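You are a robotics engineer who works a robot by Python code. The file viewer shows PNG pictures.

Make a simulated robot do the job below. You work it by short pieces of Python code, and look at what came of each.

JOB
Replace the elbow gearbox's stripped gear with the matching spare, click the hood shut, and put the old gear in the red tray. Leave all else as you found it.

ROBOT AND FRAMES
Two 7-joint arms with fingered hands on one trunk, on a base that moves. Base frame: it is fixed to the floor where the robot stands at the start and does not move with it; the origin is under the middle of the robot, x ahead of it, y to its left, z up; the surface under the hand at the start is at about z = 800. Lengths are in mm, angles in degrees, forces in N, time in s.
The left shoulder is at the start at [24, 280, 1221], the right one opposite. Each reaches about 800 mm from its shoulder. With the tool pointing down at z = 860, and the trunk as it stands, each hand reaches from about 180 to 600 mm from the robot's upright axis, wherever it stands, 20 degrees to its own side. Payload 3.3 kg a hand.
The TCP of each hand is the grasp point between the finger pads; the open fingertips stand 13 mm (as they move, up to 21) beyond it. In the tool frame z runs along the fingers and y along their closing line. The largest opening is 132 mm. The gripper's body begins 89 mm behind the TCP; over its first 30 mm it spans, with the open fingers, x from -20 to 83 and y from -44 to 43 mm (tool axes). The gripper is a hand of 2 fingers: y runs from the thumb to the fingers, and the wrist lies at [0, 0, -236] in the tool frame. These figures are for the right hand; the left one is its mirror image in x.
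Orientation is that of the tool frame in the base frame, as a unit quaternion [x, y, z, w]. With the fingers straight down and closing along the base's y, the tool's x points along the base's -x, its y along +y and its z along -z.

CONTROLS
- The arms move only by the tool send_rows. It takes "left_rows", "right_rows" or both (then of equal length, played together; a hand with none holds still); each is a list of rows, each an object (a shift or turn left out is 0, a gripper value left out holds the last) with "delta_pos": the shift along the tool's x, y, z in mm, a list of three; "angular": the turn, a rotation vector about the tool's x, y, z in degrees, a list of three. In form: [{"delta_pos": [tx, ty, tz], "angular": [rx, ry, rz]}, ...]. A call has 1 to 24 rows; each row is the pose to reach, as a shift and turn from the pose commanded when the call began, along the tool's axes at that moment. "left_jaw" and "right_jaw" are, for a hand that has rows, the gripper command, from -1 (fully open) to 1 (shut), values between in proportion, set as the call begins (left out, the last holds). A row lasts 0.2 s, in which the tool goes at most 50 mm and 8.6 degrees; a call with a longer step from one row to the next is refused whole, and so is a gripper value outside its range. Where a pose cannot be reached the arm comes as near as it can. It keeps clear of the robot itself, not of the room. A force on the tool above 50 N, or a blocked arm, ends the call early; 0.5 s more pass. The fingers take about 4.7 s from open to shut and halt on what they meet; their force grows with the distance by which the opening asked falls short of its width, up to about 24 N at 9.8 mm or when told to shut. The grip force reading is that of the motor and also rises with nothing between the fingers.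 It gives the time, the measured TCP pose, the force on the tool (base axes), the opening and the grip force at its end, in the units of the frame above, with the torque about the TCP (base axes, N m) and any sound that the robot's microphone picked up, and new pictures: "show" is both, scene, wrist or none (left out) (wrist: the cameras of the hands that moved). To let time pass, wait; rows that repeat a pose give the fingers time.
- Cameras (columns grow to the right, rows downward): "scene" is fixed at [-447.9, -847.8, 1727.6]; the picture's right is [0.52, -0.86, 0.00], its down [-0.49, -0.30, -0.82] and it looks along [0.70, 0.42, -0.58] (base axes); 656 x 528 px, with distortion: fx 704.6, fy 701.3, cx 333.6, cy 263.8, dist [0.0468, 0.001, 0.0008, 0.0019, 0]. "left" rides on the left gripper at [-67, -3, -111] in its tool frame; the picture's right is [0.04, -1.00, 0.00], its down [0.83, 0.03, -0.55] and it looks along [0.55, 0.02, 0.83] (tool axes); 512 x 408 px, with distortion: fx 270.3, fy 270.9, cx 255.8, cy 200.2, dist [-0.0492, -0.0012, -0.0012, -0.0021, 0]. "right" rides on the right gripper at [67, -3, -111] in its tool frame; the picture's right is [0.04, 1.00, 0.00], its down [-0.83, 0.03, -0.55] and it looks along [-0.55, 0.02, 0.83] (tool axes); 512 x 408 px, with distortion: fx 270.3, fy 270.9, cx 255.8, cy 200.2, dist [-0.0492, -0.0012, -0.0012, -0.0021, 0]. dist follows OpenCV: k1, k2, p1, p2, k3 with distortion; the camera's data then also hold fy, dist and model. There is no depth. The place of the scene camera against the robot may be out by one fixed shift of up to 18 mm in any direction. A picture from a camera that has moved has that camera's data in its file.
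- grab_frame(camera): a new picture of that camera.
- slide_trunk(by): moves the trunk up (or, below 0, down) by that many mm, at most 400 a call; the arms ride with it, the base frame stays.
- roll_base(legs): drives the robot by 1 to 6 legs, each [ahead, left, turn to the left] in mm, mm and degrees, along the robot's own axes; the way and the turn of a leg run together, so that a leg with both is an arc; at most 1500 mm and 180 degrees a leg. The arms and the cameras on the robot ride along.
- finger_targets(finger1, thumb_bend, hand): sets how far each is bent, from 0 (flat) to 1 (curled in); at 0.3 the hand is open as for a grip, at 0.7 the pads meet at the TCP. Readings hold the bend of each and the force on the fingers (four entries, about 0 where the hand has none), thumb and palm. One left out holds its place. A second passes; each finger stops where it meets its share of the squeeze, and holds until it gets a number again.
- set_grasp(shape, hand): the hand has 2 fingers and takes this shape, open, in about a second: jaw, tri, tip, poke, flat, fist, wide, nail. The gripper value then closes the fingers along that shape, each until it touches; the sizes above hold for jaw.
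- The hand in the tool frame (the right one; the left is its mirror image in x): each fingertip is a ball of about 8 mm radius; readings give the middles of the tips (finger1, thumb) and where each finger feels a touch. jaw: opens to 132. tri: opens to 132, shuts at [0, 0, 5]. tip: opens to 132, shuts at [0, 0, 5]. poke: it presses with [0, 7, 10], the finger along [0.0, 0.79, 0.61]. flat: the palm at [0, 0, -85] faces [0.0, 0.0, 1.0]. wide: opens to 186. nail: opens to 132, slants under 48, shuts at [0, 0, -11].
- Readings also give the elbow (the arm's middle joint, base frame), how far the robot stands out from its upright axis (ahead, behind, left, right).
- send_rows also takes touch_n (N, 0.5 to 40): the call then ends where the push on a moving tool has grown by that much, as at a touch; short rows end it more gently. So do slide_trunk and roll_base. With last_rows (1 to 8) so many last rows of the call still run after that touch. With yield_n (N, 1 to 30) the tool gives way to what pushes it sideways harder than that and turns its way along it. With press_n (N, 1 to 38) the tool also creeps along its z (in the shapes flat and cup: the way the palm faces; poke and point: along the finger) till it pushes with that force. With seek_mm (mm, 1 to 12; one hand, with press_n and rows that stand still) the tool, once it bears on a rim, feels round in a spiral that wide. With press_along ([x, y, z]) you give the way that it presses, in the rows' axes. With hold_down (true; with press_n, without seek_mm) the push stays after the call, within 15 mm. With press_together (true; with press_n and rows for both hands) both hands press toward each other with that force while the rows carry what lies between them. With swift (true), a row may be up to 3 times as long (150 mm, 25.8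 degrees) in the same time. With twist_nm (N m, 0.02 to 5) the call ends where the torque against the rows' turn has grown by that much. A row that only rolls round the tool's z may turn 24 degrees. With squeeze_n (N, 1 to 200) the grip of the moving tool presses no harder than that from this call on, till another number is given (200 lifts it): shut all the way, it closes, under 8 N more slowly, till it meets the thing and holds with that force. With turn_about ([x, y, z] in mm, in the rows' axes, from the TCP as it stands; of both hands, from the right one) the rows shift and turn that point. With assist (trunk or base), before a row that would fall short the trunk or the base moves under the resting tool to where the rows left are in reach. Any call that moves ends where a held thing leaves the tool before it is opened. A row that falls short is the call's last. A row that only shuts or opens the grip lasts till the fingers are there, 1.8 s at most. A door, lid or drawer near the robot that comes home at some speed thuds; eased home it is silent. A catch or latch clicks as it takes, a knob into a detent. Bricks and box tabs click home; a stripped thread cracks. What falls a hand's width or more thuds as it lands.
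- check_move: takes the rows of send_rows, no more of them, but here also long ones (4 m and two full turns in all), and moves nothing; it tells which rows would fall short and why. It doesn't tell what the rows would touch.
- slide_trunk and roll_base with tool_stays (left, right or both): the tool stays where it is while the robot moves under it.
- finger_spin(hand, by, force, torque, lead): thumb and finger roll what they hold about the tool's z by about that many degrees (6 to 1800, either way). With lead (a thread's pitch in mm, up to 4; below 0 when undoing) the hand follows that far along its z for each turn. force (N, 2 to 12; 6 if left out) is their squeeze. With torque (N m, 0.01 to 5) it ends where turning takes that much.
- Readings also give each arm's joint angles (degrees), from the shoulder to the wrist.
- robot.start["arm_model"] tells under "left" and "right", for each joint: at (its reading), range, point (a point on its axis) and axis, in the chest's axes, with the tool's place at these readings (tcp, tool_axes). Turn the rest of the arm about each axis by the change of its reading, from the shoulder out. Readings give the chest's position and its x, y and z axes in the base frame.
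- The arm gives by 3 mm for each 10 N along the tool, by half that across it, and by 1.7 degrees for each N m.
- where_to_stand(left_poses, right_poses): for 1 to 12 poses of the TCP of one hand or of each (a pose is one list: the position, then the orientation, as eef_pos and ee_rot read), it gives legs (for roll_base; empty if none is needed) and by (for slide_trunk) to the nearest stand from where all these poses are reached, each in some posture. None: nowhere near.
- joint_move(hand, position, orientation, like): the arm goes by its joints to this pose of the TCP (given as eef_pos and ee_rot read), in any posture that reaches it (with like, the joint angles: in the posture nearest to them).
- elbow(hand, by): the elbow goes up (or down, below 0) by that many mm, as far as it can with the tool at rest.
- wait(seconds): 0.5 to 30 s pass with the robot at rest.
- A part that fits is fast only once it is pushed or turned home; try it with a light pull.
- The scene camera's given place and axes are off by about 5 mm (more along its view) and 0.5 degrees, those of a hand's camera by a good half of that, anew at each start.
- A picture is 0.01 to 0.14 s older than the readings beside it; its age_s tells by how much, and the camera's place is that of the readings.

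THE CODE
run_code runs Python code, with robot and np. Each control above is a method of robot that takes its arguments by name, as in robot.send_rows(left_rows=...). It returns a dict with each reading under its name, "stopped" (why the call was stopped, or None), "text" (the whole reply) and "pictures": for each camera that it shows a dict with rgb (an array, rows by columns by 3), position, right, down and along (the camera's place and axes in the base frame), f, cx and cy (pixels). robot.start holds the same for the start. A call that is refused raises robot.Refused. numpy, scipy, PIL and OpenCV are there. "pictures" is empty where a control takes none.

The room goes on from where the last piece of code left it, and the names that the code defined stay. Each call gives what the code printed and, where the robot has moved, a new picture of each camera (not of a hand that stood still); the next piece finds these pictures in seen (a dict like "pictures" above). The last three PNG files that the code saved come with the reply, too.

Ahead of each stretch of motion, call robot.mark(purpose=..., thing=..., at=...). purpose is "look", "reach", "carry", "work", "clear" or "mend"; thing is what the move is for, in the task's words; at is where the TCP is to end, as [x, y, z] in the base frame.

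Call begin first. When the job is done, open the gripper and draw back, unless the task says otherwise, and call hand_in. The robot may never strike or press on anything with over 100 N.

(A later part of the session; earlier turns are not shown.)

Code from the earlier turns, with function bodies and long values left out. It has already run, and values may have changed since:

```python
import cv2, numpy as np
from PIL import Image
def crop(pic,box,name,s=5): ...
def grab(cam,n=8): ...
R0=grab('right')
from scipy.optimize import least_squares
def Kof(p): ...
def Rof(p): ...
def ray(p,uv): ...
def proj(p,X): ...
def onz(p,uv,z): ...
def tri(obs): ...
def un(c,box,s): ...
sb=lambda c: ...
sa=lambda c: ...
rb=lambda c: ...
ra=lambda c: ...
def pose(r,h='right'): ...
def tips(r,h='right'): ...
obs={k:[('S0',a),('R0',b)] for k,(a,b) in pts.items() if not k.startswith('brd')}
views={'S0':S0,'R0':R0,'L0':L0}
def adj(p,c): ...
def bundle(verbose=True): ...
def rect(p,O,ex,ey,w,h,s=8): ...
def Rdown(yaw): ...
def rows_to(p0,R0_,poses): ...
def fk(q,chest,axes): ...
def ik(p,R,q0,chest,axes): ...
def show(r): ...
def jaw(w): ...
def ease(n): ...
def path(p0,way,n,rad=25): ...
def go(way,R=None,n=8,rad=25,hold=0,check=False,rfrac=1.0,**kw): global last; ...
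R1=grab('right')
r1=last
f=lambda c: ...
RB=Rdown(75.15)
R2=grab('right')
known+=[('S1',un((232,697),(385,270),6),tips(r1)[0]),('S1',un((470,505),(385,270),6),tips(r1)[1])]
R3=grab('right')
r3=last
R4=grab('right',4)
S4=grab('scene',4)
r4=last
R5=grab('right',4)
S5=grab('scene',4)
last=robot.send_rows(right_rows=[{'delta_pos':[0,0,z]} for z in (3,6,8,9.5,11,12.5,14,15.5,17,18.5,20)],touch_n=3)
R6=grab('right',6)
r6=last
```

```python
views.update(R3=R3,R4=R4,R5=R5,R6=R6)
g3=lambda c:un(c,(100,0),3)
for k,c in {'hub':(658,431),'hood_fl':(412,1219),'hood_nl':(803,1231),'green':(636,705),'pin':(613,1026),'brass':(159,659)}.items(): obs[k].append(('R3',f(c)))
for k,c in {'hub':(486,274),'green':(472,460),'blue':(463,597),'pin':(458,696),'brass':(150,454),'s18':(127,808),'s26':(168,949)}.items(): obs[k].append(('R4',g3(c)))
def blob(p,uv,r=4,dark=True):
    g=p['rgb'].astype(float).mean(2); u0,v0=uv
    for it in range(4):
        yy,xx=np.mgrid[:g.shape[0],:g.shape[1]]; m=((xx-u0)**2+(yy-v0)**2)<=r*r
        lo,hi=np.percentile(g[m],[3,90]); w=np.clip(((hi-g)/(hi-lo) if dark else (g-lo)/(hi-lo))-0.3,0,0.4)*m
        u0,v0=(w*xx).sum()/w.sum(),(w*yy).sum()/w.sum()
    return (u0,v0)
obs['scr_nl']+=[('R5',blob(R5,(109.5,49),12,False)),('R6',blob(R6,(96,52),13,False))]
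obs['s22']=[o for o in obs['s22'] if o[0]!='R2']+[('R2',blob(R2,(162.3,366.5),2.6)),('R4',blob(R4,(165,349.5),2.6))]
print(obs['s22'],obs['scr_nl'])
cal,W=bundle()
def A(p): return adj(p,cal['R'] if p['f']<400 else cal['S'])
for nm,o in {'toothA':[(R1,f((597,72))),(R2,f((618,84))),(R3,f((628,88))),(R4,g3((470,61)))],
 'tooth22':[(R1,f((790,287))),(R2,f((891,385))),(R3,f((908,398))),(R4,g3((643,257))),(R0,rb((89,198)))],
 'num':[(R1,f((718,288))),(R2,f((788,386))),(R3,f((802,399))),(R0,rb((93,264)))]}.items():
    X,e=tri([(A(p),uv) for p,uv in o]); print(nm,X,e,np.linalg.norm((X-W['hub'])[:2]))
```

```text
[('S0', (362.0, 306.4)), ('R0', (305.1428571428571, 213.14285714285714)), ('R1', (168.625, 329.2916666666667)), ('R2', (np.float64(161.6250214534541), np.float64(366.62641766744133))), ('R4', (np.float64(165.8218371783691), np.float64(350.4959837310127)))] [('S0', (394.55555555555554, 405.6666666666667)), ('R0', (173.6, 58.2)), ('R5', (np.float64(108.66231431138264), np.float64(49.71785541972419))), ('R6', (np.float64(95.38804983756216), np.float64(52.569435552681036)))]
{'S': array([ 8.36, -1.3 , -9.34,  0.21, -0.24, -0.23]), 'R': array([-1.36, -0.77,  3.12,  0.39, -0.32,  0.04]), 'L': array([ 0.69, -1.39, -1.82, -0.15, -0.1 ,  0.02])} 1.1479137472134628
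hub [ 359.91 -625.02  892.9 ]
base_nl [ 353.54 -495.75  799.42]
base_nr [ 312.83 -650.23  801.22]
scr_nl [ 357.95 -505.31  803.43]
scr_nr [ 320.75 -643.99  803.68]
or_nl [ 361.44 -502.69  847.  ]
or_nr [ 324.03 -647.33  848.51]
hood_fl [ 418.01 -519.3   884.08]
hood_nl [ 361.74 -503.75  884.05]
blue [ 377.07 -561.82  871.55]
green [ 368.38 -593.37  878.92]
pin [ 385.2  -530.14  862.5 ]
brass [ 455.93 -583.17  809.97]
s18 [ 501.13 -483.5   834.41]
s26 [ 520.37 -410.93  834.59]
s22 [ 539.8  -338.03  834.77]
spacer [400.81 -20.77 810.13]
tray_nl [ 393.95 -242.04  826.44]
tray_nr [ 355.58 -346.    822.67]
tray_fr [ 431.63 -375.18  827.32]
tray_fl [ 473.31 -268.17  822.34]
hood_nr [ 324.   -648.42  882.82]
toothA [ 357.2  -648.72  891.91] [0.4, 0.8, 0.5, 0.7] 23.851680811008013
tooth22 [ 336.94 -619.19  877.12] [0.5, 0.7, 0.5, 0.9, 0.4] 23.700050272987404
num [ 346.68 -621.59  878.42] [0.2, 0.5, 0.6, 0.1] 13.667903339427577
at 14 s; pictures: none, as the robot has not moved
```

```python
def fproj(p,X):
    c=(np.atleast_2d(X)-p['position'])@Rof(p).T
    x=c[:,0]/c[:,2];y=c[:,1]/c[:,2];k1,k2,p1,p2,k3=p['dist'];r2=x*x+y*y;rad=1+k1*r2+k2*r2*r2
    return np.c_[p['f']*(x*rad+2*p1*x*y+p2*(r2+2*x*x))+p['cx'],p['fy']*(y*rad+p1*(r2+2*y*y)+2*p2*x*y)+p['cy']]
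def bundle2(verbose=True):
    names=list(obs); rv=[k for k in views if k[0]=='R']; n=len(rv)
    X0=np.array([tri([(A(views[v]),uv) for v,uv in obs[k]])[0] for k in names])
    byv={v:[(i,uv) for i,k in enumerate(names) for vv,uv in obs[k] if vv==v] for v in views}
    def unpack(x):
        c={'S':x[:6],'R':x[6:12],'L':x[12:18]}; d=dict(zip(rv,x[18:18+6*n].reshape(-1,6)))
        return c,d,x[18+6*n:].reshape(-1,3),{k:adj(v,c[k[0]]+d.get(k,0)) for k,v in views.items()}
    def res(x):
        c,d,X,V=unpack(x);r=[]
        for v,l in byv.items():
            if l: r.append(((fproj(V[v],X[[i for i,_ in l]])-np.array([u for _,u in l]))/0.35).ravel())
        for v,uv,Xk in known: r.append((fproj(V[v],Xk)[0]-uv)/0.8)
        r+=[c['S']/[10,10,10,.4,.4,.4],c['R']/[2,2,3,.25,.25,.25],c['L']/[2,2,3,.25,.25,.25]]+[d[k]/[.4,.4,.4,.08,.08,.08] for k in rv]
        return np.concatenate(r)
    s=least_squares(res,np.r_[np.zeros(18+6*n),X0.ravel()],loss='soft_l1',f_scale=1.5)
    c,d,X,V=unpack(s.x)
    print(c,np.sqrt(np.mean(s.fun**2)))
    if verbose:
        for k in rv: print(k,d[k])
        for k,Xk in zip(names,X): print(k,Xk,[(v,round(float(np.linalg.norm(fproj(V[v],Xk)[0]-uv)),1)) for v,uv in obs[k]])
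    return c,dict(zip(names,X)),V
cal,W,VV=bundle2()
def tool(r,X):
    p,R=pose(r); return R.inv().apply(np.array(X)-p)
print('hood ctr in tool',tool(r3,(W['hood_fl']+W['hood_nr'])/2), 'hub',tool(r3,W['hub']),'pin',tool(r3,W['pin']))
for c in [(312,546),(632,556)]:
    print(tool(r6,onz(A(R6),g3(c),824.5-4.5)))
```

```text
{'S': array([ 6.36, -1.71, -8.92,  0.23, -0.32, -0.17]), 'R': array([-0.1 , -0.42,  2.75,  0.29, -0.07,  0.14]), 'L': array([ 0.9 , -1.24, -1.93, -0.16, -0.07, -0.06])} 0.5468915679909978
R0 [-0.03 -0.1   0.27 -0.03 -0.02  0.02]
R1 [ 0.08  0.15  0.57  0.03 -0.03  0.  ]
R2 [-0.31  0.51  0.    0.03 -0.03 -0.05]
R3 [-0.16 -0.14 -0.22  0.01  0.07  0.03]
R4 [ 0.58 -0.51 -0.63 -0.03  0.    0.  ]
R5 [-0.15  0.11 -0.02  0.01  0.01  0.01]
R6 [ 0.11 -0.03  0.05 -0.   -0.01 -0.01]
hub [ 359.24 -625.1   893.71] [('S0', 0.1), ('R0', 0.1), ('R1', 0.3), ('R2', 0.2), ('R3', 0.3), ('R4', 0.1)]
base_nl [ 352.91 -496.02  800.18] [('S0', 0.1), ('R0', 0.0)]
base_nr [ 312.09 -650.49  802.48] [('S0', 0.4), ('R0', 0.2)]
scr_nl [ 357.28 -505.35  804.21] [('S0', 0.5), ('R0', 0.2), ('R5', 0.1), ('R6', 0.0)]
scr_nr [ 320.03 -644.24  804.91] [('S0', 0.1), ('R0', 0.1)]
or_nl [ 360.93 -502.81  847.54] [('S0', 0.4), ('R0', 0.2)]
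or_nr [ 323.43 -647.58  849.55] [('S0', 0.5), ('R0', 0.2)]
hood_fl [ 417.58 -519.29  884.52] [('S0', 0.4), ('R0', 0.3), ('R1', 0.4), ('R2', 0.6), ('R3', 0.3)]
hood_nl [ 361.34 -503.74  884.46] [('S0', 0.3), ('R0', 0.1), ('R1', 0.2), ('R2', 0.2), ('R3', 0.3)]
blue [ 376.33 -561.94  871.89] [('S0', 0.5), ('R0', 0.4), ('R1', 0.2), ('R4', 0.3)]
green [ 367.82 -593.45  879.59] [('S0', 0.5), ('R0', 0.1), ('R1', 0.1), ('R2', 0.2), ('R3', 0.2), ('R4', 0.2)]
pin [ 384.72 -530.2   863.09] [('S0', 0.2), ('R0', 0.2), ('R1', 0.1), ('R2', 0.1), ('R3', 0.4), ('R4', 0.2)]
brass [ 455.27 -583.35  811.13] [('S0', 0.4), ('R0', 0.1), ('R1', 0.3), ('R2', 0.7), ('R3', 0.5), ('R4', 0.4)]
s18 [ 500.52 -483.75  835.19] [('S0', 0.2), ('R0', 0.1), ('R1', 0.2), ('R2', 0.1), ('R4', 0.1)]
s26 [ 519.62 -411.32  835.39] [('S0', 0.2), ('R0', 0.2), ('R1', 0.3), ('R2', 0.2), ('R4', 0.1)]
s22 [ 539.1  -338.63  835.45] [('S0', 0.1), ('R0', 0.1), ('R1', 0.1), ('R2', 0.1), ('R4', 0.1)]
spacer [400.74 -21.15 809.47] [('S0', 0.1), ('L0', 0.1), ('R1', 0.1)]
tray_nl [ 393.47 -242.59  826.45] [('S0', 0.2), ('R0', 0.1), ('L0', 0.0)]
tray_nr [ 355.03 -346.39  823.19] [('S0', 0.5), ('R0', 0.2)]
tray_fr [ 430.85 -375.56  827.98] [('S0', 0.4), ('R0', 0.2)]
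tray_fl [ 471.92 -269.34  823.54] [('S0', 0.1), ('R0', 0.1)]
hood_nr [ 323.49 -647.94  883.4 ] [('S0', 0.2), ('R1', 0.0)]
hood ctr in tool [-0.53  1.12 -8.56] hub [ 42.45   1.51 -18.38] pin [-55.76   0.98  12.4 ]
[  0.63 -25.19   4.53]
[ 0.98 26.08  4.47]
at 14 s; pictures: none, as the robot has not moved
```

```python
robot.mark(purpose='clear',thing="elbow gearbox's hood",at=[302,-436,865])
last=robot.send_rows(right_rows=[{'delta_pos':[0,0,-z]} for z in (0,0,0,3,18,40)],right_jaw=jaw(74)); show(last)
R7=grab('right',3); r7=last
robot.mark(purpose='reach',thing="stripped gear",at=[359,-625,892])
go([(306,-450,922),(359.3,-624.6,925),(359.3,-624.6,911)],RB,n=10,rad=40,right_jaw=jaw(34))
R8=grab('right',6); S8=grab('scene',4); r8=last
crop(R8,(130,60,380,300),'a.png',5)
crop(R7,(0,0,512,408),'b.png',2)
```

```text
t 16.2 pos [ 302.8 -437.2  864. ] ypr [75.3  -0.09 -0.07] F [0.5, 0.2, 0.0] M [0.01, 0.03, 0.0] w 74.6 g 0.3 stop None
  tips [[0.3, 45.1, 3.9], [-0.2, -45.9, 5.6]] ff [0.1, 0.0, 0.1, 0.0, 0.0, 0.1] q [106.0, 70.0, -122.2, 114.5, -71.2, -3.0, -32.6] chest [8.4, -4.6, 1219.9]
  >> right joints allow a turn about the tool's z of: [200.0, -140.0]
t 18.5 pos [ 360.  -625.6  911.3] ypr [75.46 -0.07  0.09] F [0.3, 0.7, 0.2] M [0.0, 0.0, 0.03] w 34.5 g 0.2 stop None
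  tips [[-0.7, 24.3, 4.7], [0.0, -25.7, 3.3]] ff [0.0, 0.0, 0.0, 0.0, 0.0, 0.0] q [108.8, 62.5, -127.8, 54.2, -76.5, 19.3, -84.0] chest [8.7, -5.2, 1219.8]
  >> right joints allow a turn about the tool's z of: [260.0, -90.0]
at 19 s; pictures: scene, right, a.png, b.png
```

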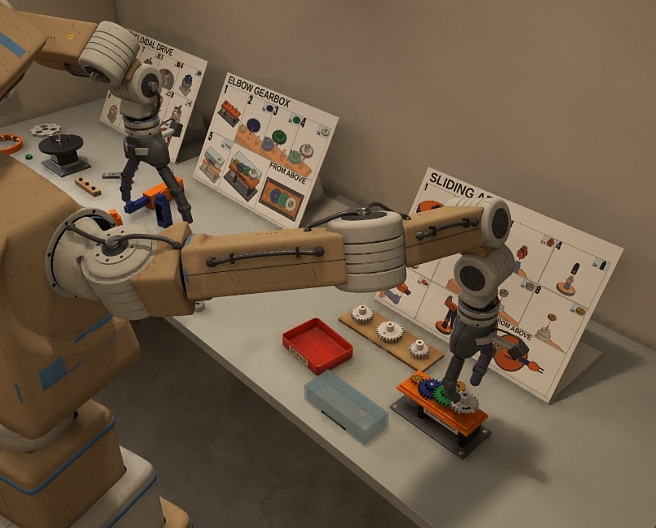

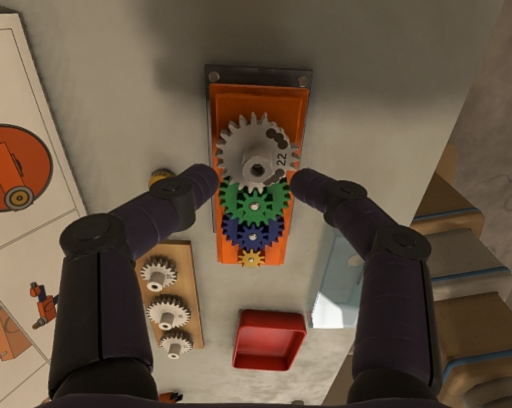

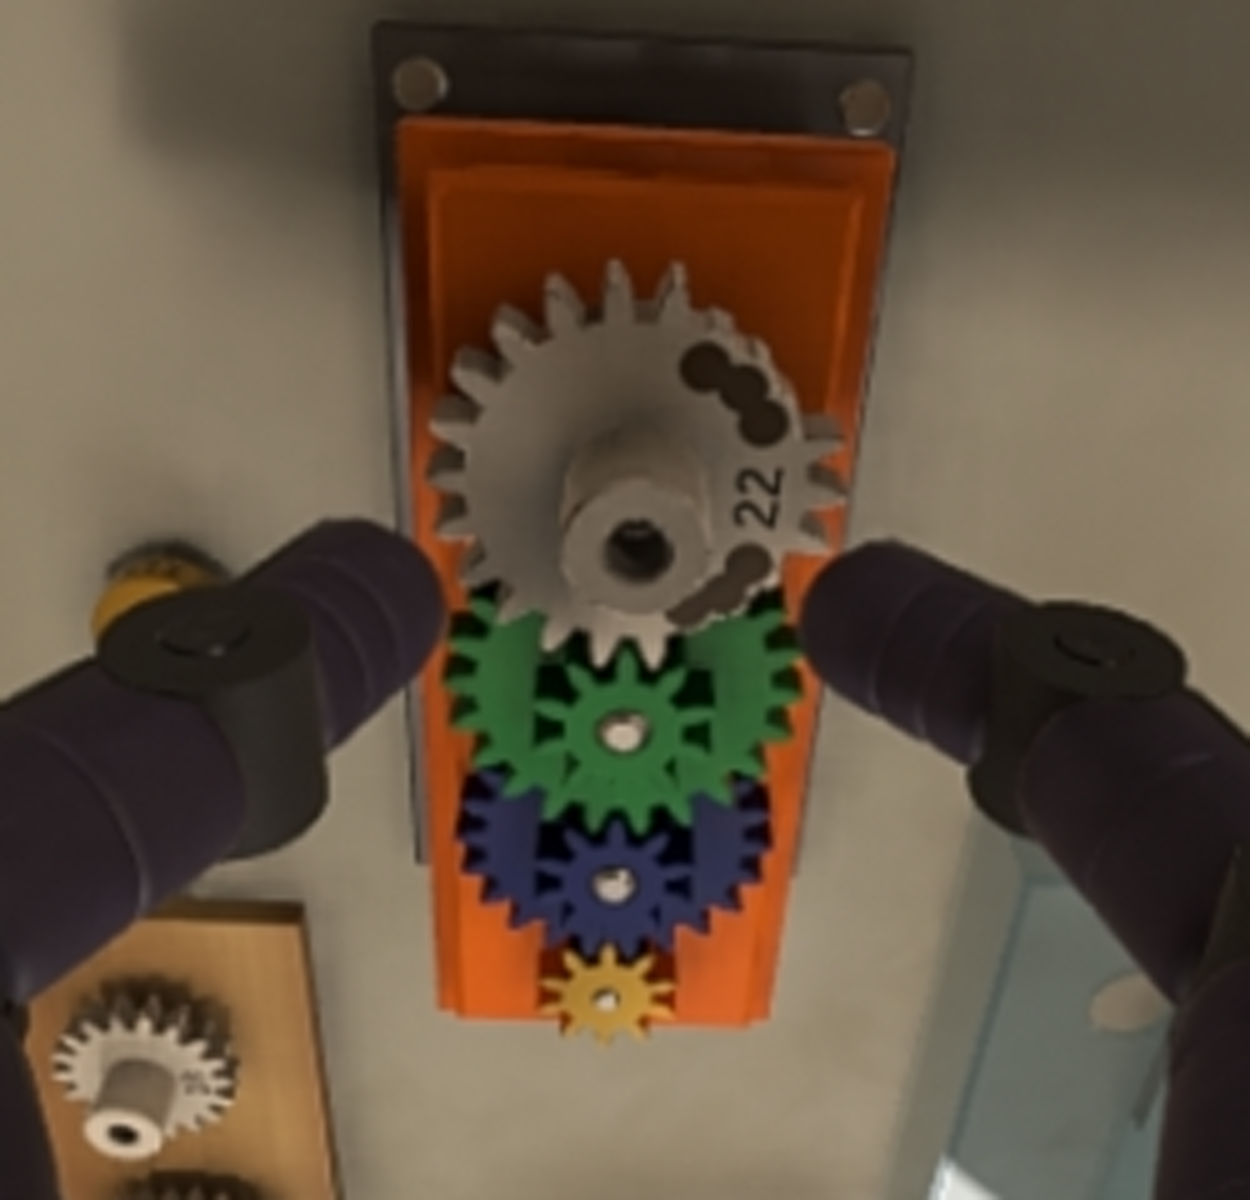

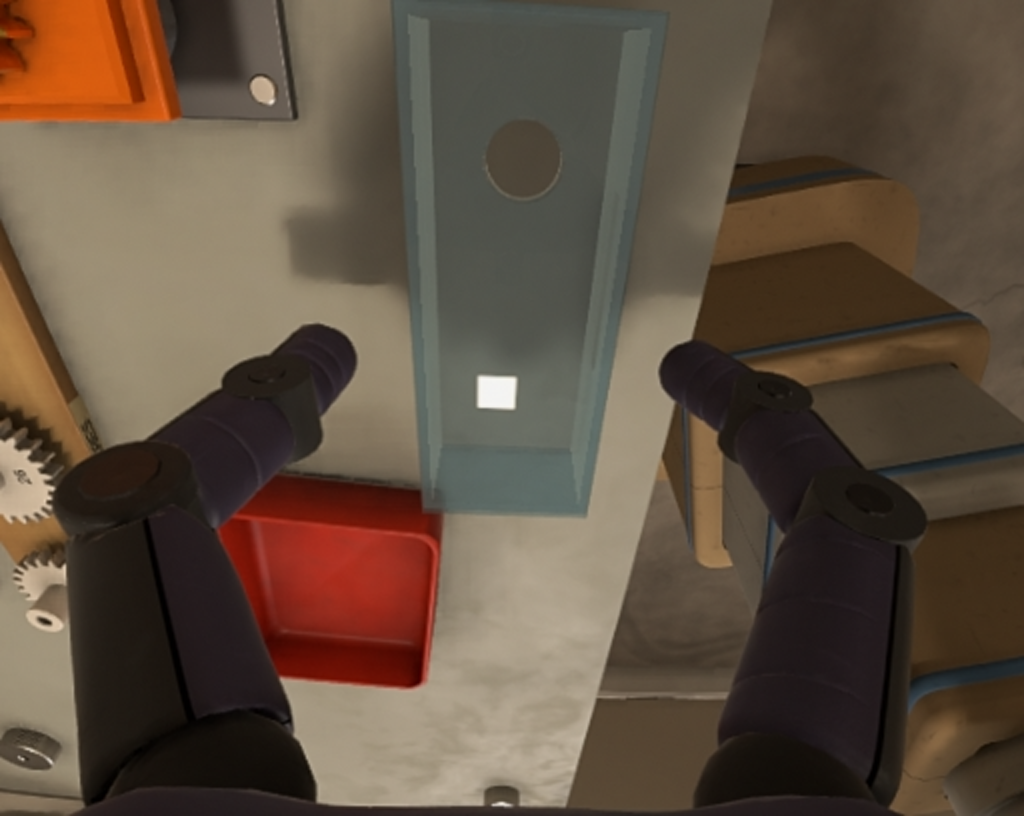

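```python
h5=lambda c:un(c,(130,60),5)
views.update(R7=R7,R8=R8)
for k,c in {'hub':(639,551),'green':(624,733),'blue':(614,884),'pin':(606,999),'s18':(123,1134),'scr_nr':(865,105)}.items(): obs[k].append(('R8',h5(c)))
obs['s26'].append(('R8',blob(R8,(166,325.5),2.6))); obs['s22']+=[('R8',blob(R8,(173,356.5),2.4)),('R7',blob(R7,(22.3,310.5),4))]
obs['scr_nl'].append(('R7',blob(R7,(131,44.5),10,False)))
obs['scr_fr']=[('S0',sb((945,776))),('R8',h5((420,83)))]
obs['num']=[('R1',f((718,288))),('R2',f((788,386))),('R3',f((802,399))),('R0',rb((93,264))),('R8',h5((759,498)))]
obs['toothA']=[('R1',f((597,72))),('R2',f((618,86))),('R3',f((628,90))),('R4',g3((470,62))),('R8',h5((616,282)))]
cal,W,VV=bundle2(False)
for k in ['hub','num','toothA','green','s22']: print(k,W[k])
def intool(P_,r,uv,z):
    o,d=ray(A(P_),uv);p,R=pose(r);o=R.inv().apply(o-p);d=R.inv().apply(d);return o+d*(z-o[2])/d[2]
print('hub',intool(R8,r8,h5((639,551)),911.3-W['hub'][2]),tool(r8,W['hub']))
print('tips',intool(R8,r8,h5((446,603)),4.5),intool(R8,r8,h5((803,618)),4.5))
print('dots',[intool(R6,r6,g3(c),4.5) for c in [(312,546),(632,556)]])
def toolrect(P_,r,z,c=(0,0),half=32,s=14):
    p,R=pose(r)
    return rect(A(P_),p+R.apply([c[0]+half,c[1]-half,z]),R.apply([0,1,0]),R.apply([-1,0,0]),2*half,2*half,s)
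def circ(im,xy,rad,c=(0,0),half=32,s=14,col=(255,0,0)):
    cv2.circle(im,(int(round((xy[1]-c[1]+half)*s*16)),int(round((half-(xy[0]-c[0]))*s*16))),int(rad*s*16),col,1,cv2.LINE_AA,4)
hb=tool(r8,W['hub'])
im=toolrect(R8,r8,911.3-W['num'][2]);circ(im,hb,24);circ(im,hb,8);Image.fromarray(im).save('a.png')
im=toolrect(R8,r8,911.3-W['hub'][2]);circ(im,hb,3.5);circ(im,hb,8);Image.fromarray(im).save('b.png')
```

```text
{'S': array([ 5.45, -1.94, -9.32,  0.24, -0.36, -0.15]), 'R': array([-0.04, -0.59,  2.81,  0.33, -0.03,  0.13]), 'L': array([ 0.94, -1.31, -1.96, -0.16, -0.07, -0.07])} 0.5576003288806038
hub [ 359.21 -625.09  893.86]
num [ 346.14 -621.47  879.66]
toothA [ 356.45 -648.57  879.85]
green [ 367.79 -593.48  879.77]
s22 [ 539.1  -338.76  835.47]
hub [-0.31  1.01 17.44] [-0.27  0.87 17.44]
tips [  0.15 -17.38   4.5 ] [-0.09 16.63  4.5 ]
dots [array([  0.75, -25.19,   4.5 ]), array([ 1.05, 26.03,  4.5 ])]
at 19 s; pictures: a.png, b.png
```

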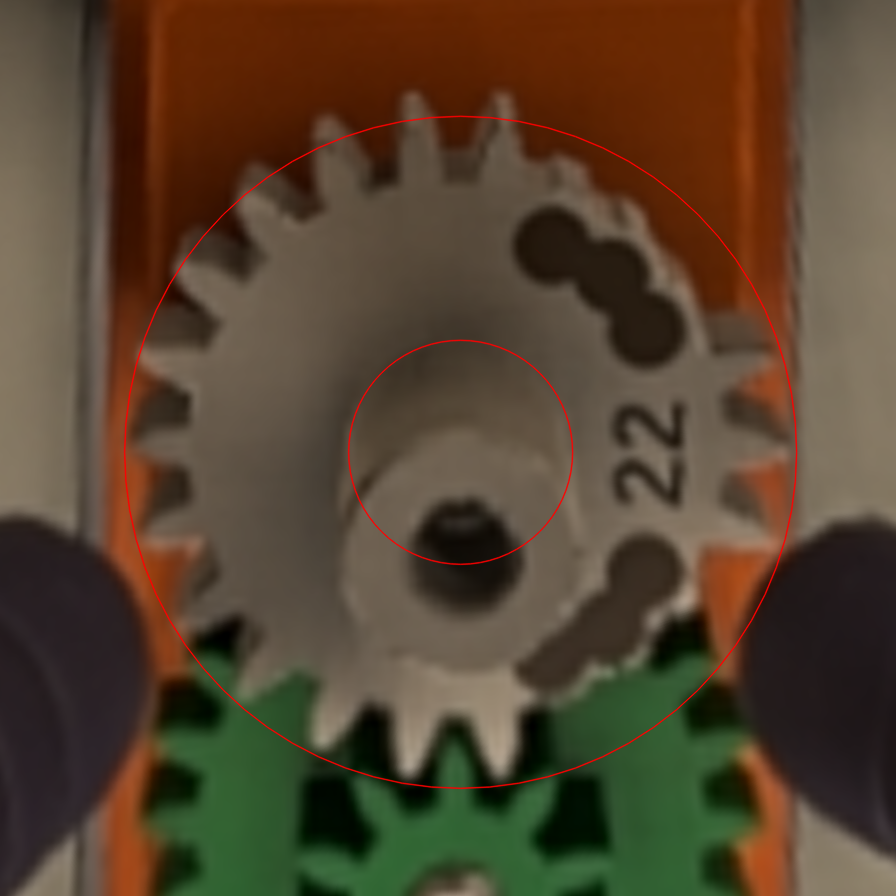

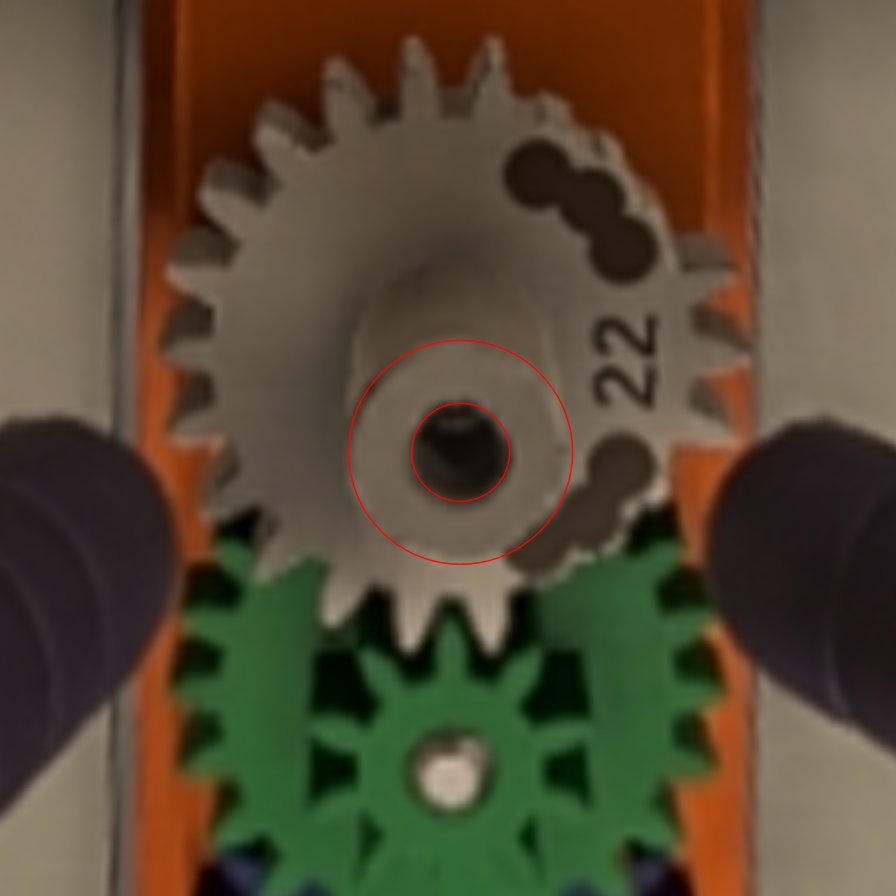

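```python
def rel(d,n=4,ang=(0,0,0),hold=0,**kw):
    global last
    rows=[{'delta_pos':[float(x) for x in np.array(d)*t],'angular':[float(x) for x in np.array(ang)*t]} for t in ease(n)]
    last=robot.send_rows(right_rows=rows+[rows[-1]]*hold,**kw); show(last); return last
rel((-0.6,1.2,18.2),4,touch_n=4,right_jaw=jaw(27))
R9=grab('right',6); r9=last
im=toolrect(R9,r9,r9['right_eef_pos'][2]-W['hub'][2]);circ(im,(0,0),3.5);circ(im,(0,0),8);Image.fromarray(im).save('a.png')
print(tool(r9,W['hub']))
```

```text
t 20.2 pos [ 357.5 -623.5  895.4] ypr [75.3  -0.09 -0.07] F [-0.9, 1.8, -0.1] M [-0.02, 0.01, 0.03] w 27.3 g 0.1 stop stopped in row 4 (right hand): the force on the tool changed by as much as was asked; the commanded pose now lies on the row's line, as far along as the tool got
  tips [[0.0, 21.0, 4.6], [-0.1, -21.5, 5.2]] ff [0.1, 0.0, 0.1, 0.0, 0.2, 0.0] q [106.2, 63.5, -126.9, 55.7, -73.9, 18.5, -82.5] chest [8.6, -5.0, 1219.8]
  >> right joints allow a turn about the tool's z of: [260.0, -90.0]
  >> stopped in row 4 (right hand): the force on the tool changed by as much as was asked; the commanded pose now lies on the row's line, as far along as the tool got
[ 1.11 -2.05  1.54]
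at 20 s; pictures: scene, right, a.png
```

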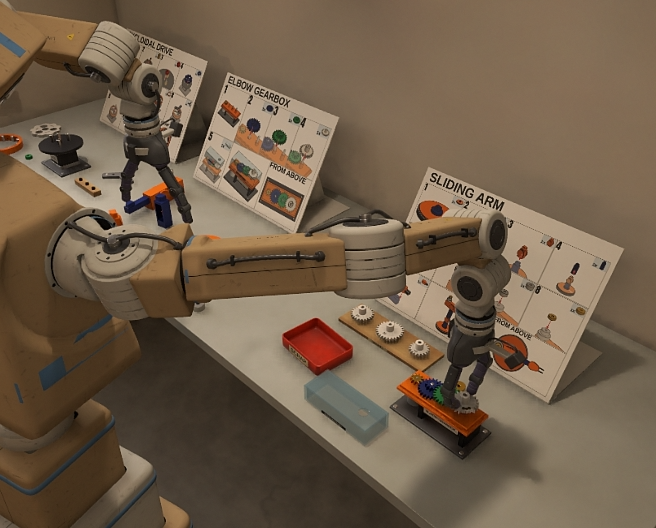

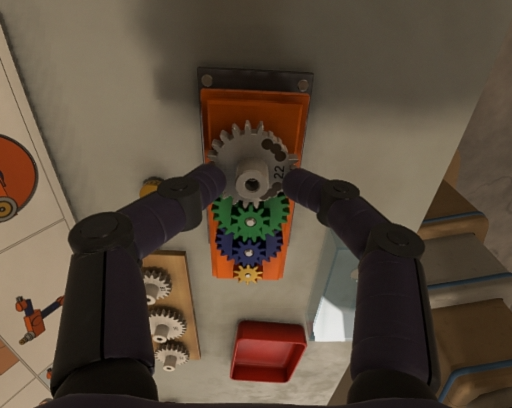

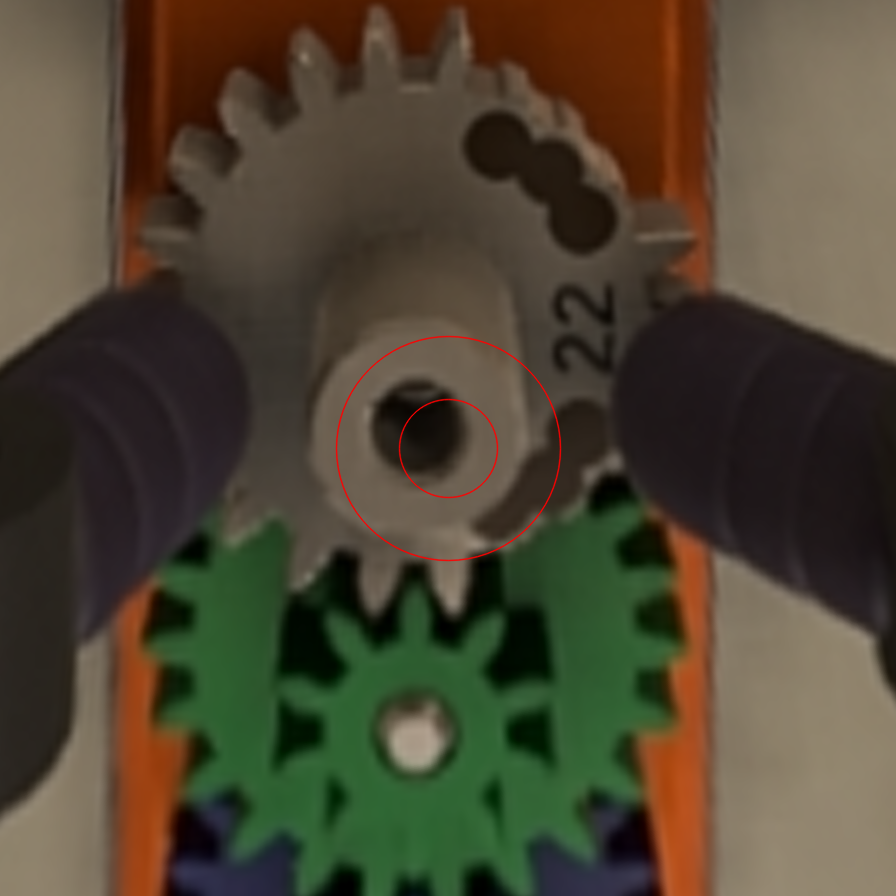

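```python
print(robot.check_move(right_rows=[{'delta_pos':[0,0,0]}])['text'],tips(r9))
last=robot.send_rows(right_rows=[{'delta_pos':[0.9,-1.2,0]}]*5,right_jaw=1.0,squeeze_n=14); show(last)
R10=grab('right',6); r10=last; S10=grab('scene',4)
im=toolrect(R10,r10,r10['right_eef_pos'][2]-W['hub'][2]);circ(im,(0,0),3.5);circ(im,(0,0),8);Image.fromarray(im).save('a.png')
print(tool(r10,W['hub']))
crop(S10,(420,360,510,440),'b.png',10)
```

```text
every row is in reach
right fingertips at the last pose, as now bent (base frame): [[338.0, -618.0, 890.0], [379.0, -629.0, 890.0]] [[ 337.19 -618.16  890.77]
 [ 378.33 -628.85  890.23]]
t 21.7 pos [ 359.9 -625.2  894.6] ypr [75.3  -0.09 -0.07] F [0.4, 1.3, -0.4] M [-0.01, 0.0, 0.01] w 13.2 g 6.6 stop None
  tips [[0.6, 13.9, 4.1], [-0.3, -13.8, 4.0]] ff [7.0, 0.0, 0.0, 0.0, 7.7, 0.0] q [105.8, 62.9, -127.1, 54.5, -73.7, 19.1, -83.0] chest [8.6, -5.1, 1219.8]
  >> left_mean force: [0.07, 0.06, 0.03]
  >> right_mean force: [0.21, 0.2, 0.56]
  >> right_touch: [[1.6, 8.9, 4.3], [0.6, -8.0, 4.8]]
  >> right joints allow a turn about the tool's z of: [260.0, -90.0]
[0.07 0.7  0.74]
at 22 s; pictures: scene, right, a.png, b.png
```

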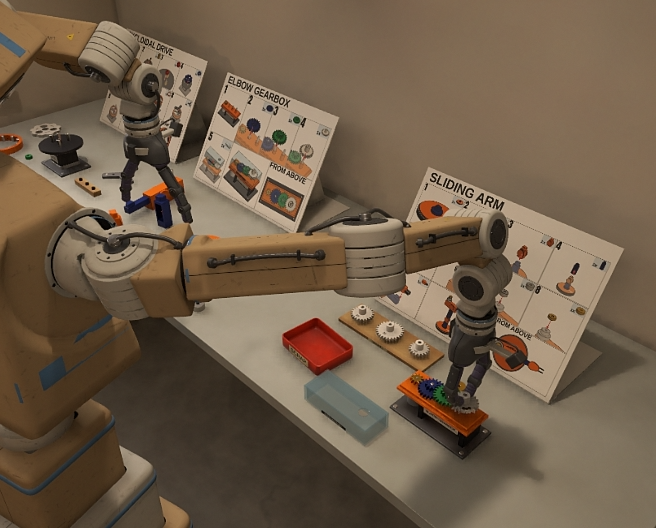

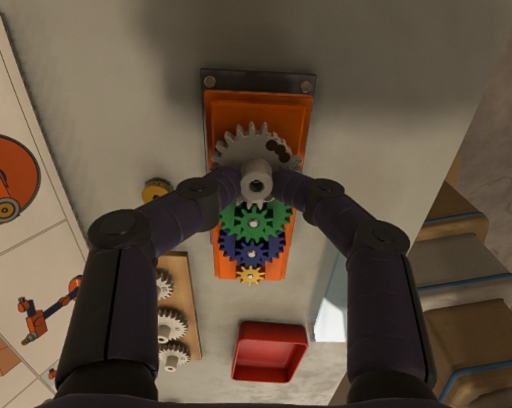

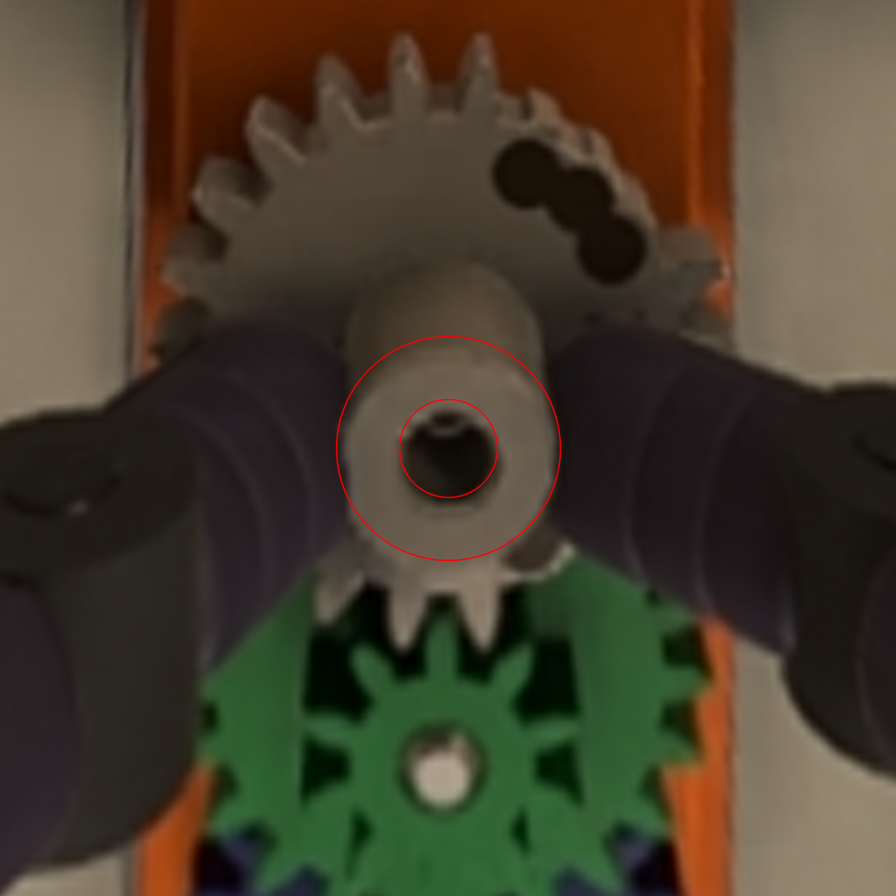

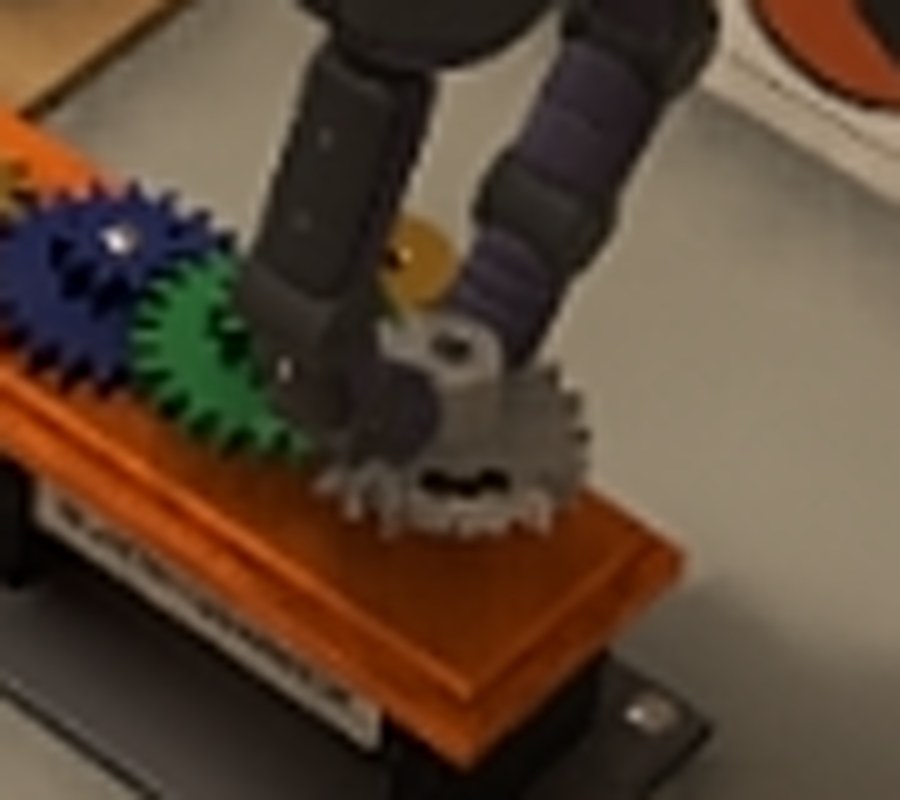

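```python
rr=robot.grab_frame(camera='right'); print({k:rr.get(k) for k in ['time','right_eef_pos','right_width','right_grip_force']})
robot.mark(purpose='work',thing="stripped gear",at=[360,-625,930])
last=robot.send_rows(right_rows=[{'delta_pos':[0,0,-z]} for z in (1,4,8,13,18,23,28,33,36)],touch_n=15); show(last)
R11=grab('right',6); r11=last; S11=grab('scene',4)
im=toolrect(R11,r11,0.74);circ(im,(0,0),3.5);circ(im,(0,0),8);Image.fromarray(im).save('a.png')
crop(S11,(420,350,510,430),'b.png',10)
```

```text
{'time': None, 'right_eef_pos': None, 'right_width': None, 'right_grip_force': None}
t 24.0 pos [ 359.9 -624.6  931.9] ypr [75.46 -0.09 -0.07] F [-0.5, 0.0, 0.3] M [0.01, 0.04, 0.02] w 12.2 g 5.7 stop None
  tips [[0.6, 13.9, 4.1], [0.4, -14.6, 4.3]] ff [5.4, 0.0, 0.0, 0.1, 5.5, 0.0] q [112.2, 62.6, -127.6, 53.9, -80.1, 18.6, -85.5] chest [8.7, -5.1, 1219.8]
  >> right_touch: [[1.8, 7.9, 4.6], [1.3, -8.3, 4.9]]
  >> right joints allow a turn about the tool's z of: [260.0, -90.0]
at 24 s; pictures: scene, right, a.png, b.png
```

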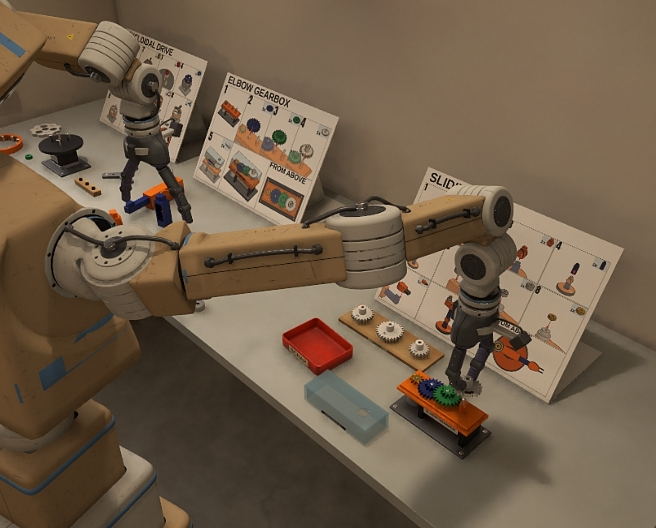

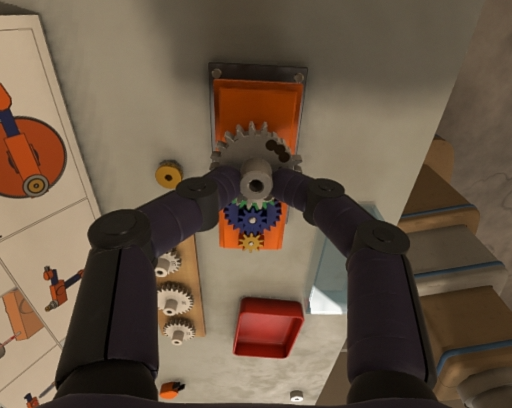

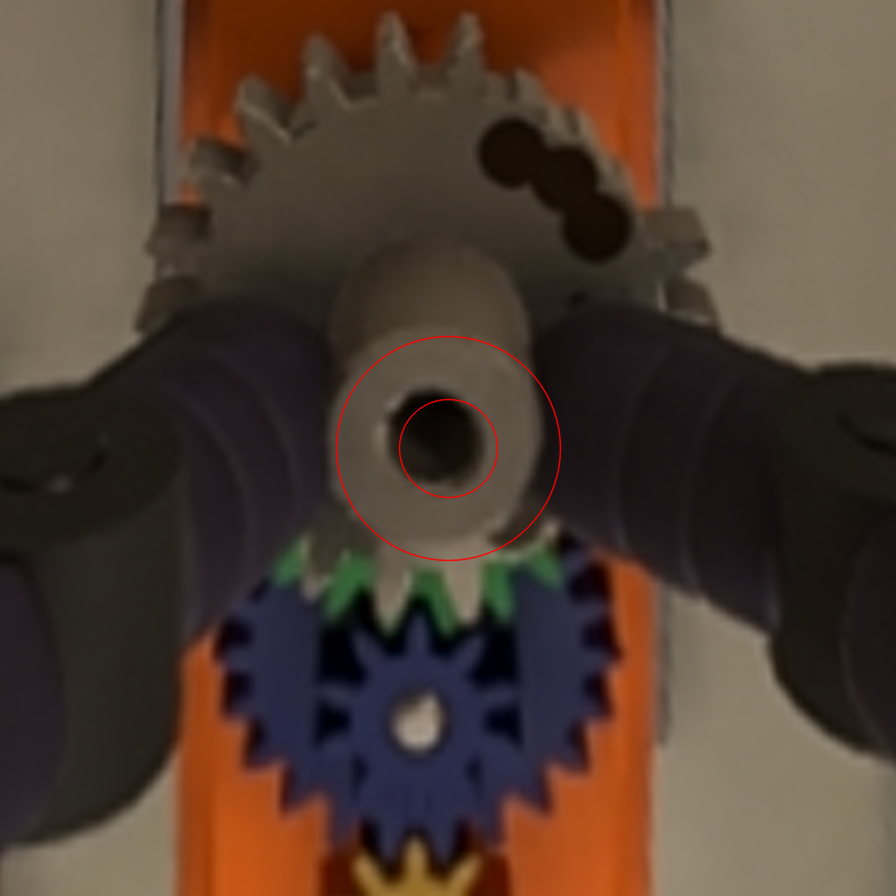

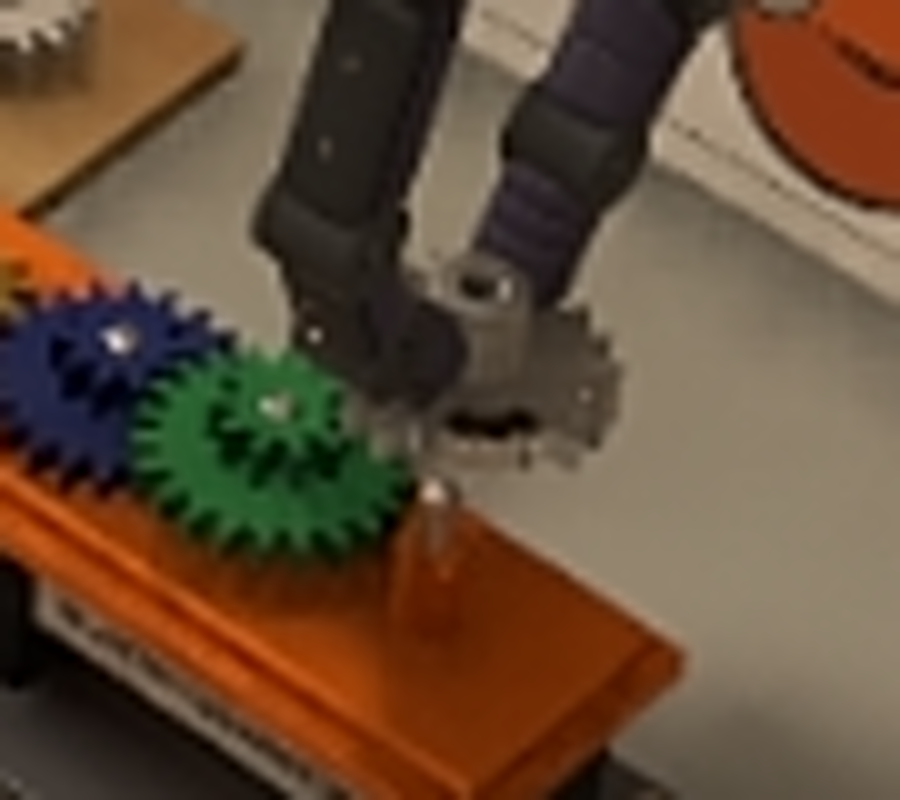

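```python
for nm,(P_,r_) in {'1':(R1,r1),'3':(R3,r3),'4':(R4,r4),'8':(R8,r8),'9':(R9,r9),'10':(R10,r10),'11':(R11,r11)}.items():
    p,R=pose(r_); print(nm,R.inv().apply(P_['position']-p),R.inv().apply(Rof(P_)).round(4).tolist())
RC=Rdown(75.15-4*360/22)
robot.mark(purpose='carry',thing="old gear",at=[413,-309,824])
go([(413,-309,925),(413,-309,838)],RC,n=14,rad=60,rfrac=0.85)
R12=grab('right',4); r12=last
crop(R12,(100,50,412,330),'a.png',3)
```

```text
1 [  66.76   -2.06 -112.39] [[0.0419, 0.9991, 0.0025], [-0.8342, 0.0364, -0.5503], [-0.5499, 0.0211, 0.835]]
3 [  66.53   -2.02 -108.6 ] [[0.0374, 0.9993, -0.0027], [-0.8326, 0.0298, -0.5531], [-0.5527, 0.0229, 0.8331]]
4 [  66.56   -2.15 -109.5 ] [[0.037, 0.9993, -0.0005], [-0.8325, 0.0306, -0.5533], [-0.5529, 0.0209, 0.8331]]
8 [  65.33   -2.34 -109.78] [[0.0381, 0.9992, -0.0001], [-0.833, 0.0317, -0.5522], [-0.5517, 0.0212, 0.8337]]
9 [  66.3    -2.89 -109.2 ] [[0.0393, 0.9992, -0.0008], [-0.8328, 0.0324, -0.5525], [-0.5521, 0.0223, 0.8334]]
10 [  64.9    -2.73 -110.5 ] [[0.0403, 0.9992, -0.0006], [-0.8329, 0.0333, -0.5524], [-0.5521, 0.0228, 0.8334]]
11 [  66.2    -3.51 -110.2 ] [[0.0381, 0.9993, -0.0001], [-0.8329, 0.0318, -0.5525], [-0.5522, 0.0211, 0.8335]]
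t 27.1 pos [ 413.5 -309.2  837.6] ypr [9.18 0.23 0.02] F [-0.3, 0.1, -0.6] M [-0.01, 0.0, -0.02] w 12.0 g 6.3 stop None
  tips [[0.6, 13.9, 4.1], [0.1, -14.3, 5.1]] ff [5.4, 0.1, 0.0, 0.0, 5.3, 0.1] q [96.2, 35.8, -118.4, 90.6, -64.6, 3.8, 45.4] chest [8.6, -2.0, 1220.6]
  >> right_touch: [[1.3, 8.3, 4.0], [1.3, -6.8, 4.8]]
  >> right joints allow a turn about the tool's z of: [130.0, -220.0]
at 27 s; pictures: scene, right, a.png
```

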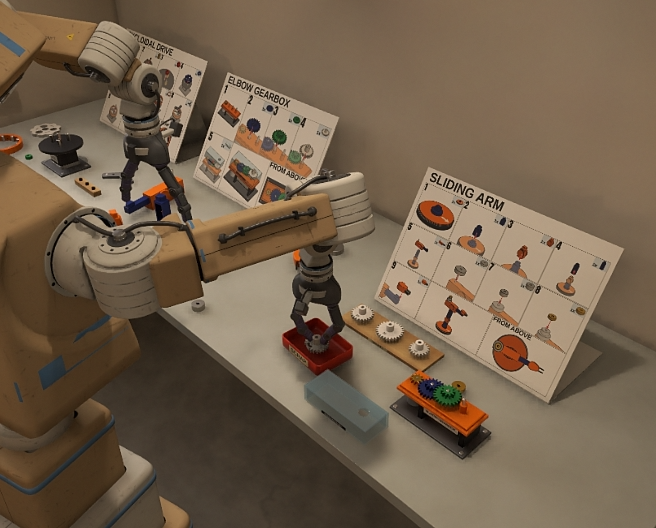

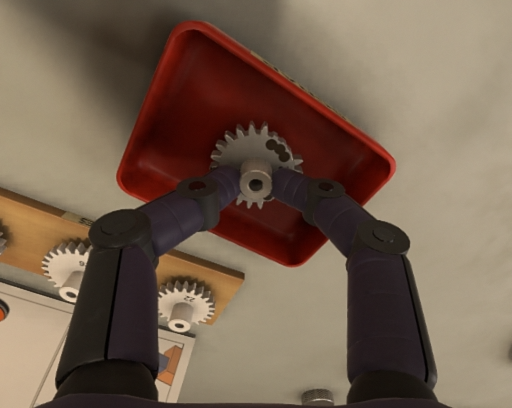

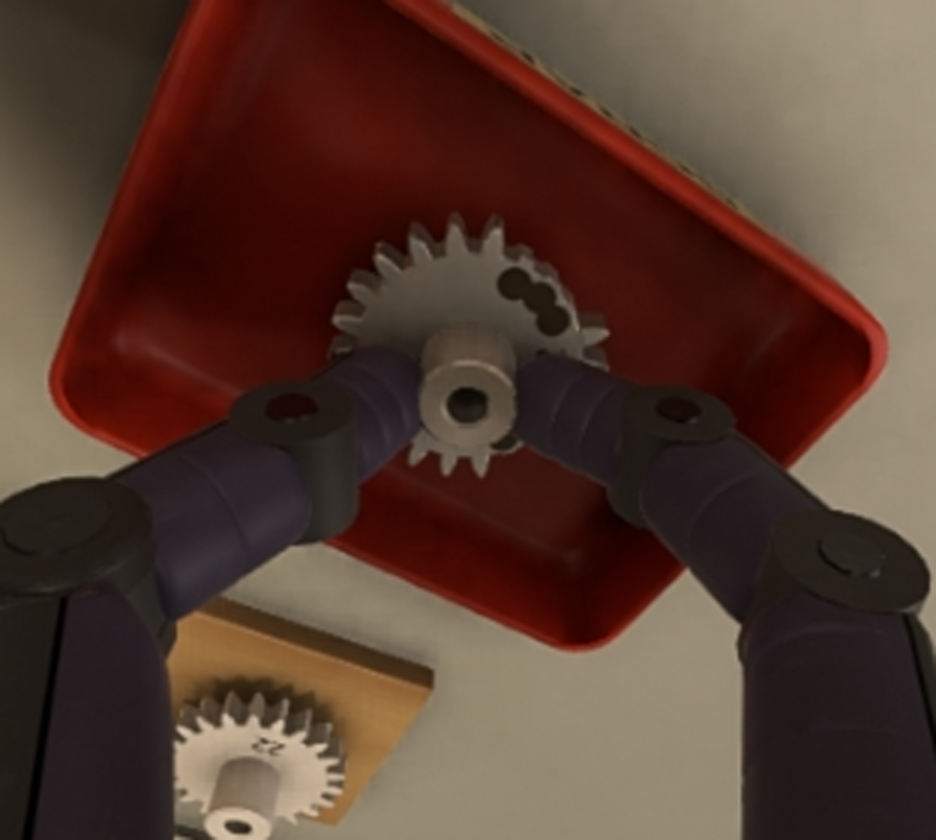

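```python
last=robot.send_rows(right_rows=[{'delta_pos':[0,0,z]} for z in (4,8,10.5,12,13.5,15,16.5,18,19.5)],touch_n=2.5); show(last)
R13=grab('right',6); r13=last
crop(R13,(140,150,330,370),'a.png',5)
```

```text
t 28.8 pos [ 413.4 -307.8  824.9] ypr [9.18 0.11 0.01] F [0.1, 0.4, -0.1] M [-0.02, 0.05, -0.01] w 12.5 g 7.7 stop stopped in row 6 (right hand): the force on the tool changed by as much as was asked; the commanded pose now lies on the row's line, as far along as the tool got
  tips [[0.6, 13.9, 4.1], [0.0, -12.5, 4.3]] ff [6.6, 0.1, 0.0, 0.0, 6.9, 0.0] q [94.4, 35.5, -118.6, 89.4, -63.3, 2.8, 44.7] chest [8.5, -2.0, 1220.6]
  >> right_touch: [[-0.5, 7.6, 4.3], [0.6, -6.8, 5.7]]
  >> right joints allow a turn about the tool's z of: [130.0, -220.0]
  >> stopped in row 6 (right hand): the force on the tool changed by as much as was asked; the commanded pose now lies on the row's line, as far along as the tool got
at 29 s; pictures: scene, right, a.png
```

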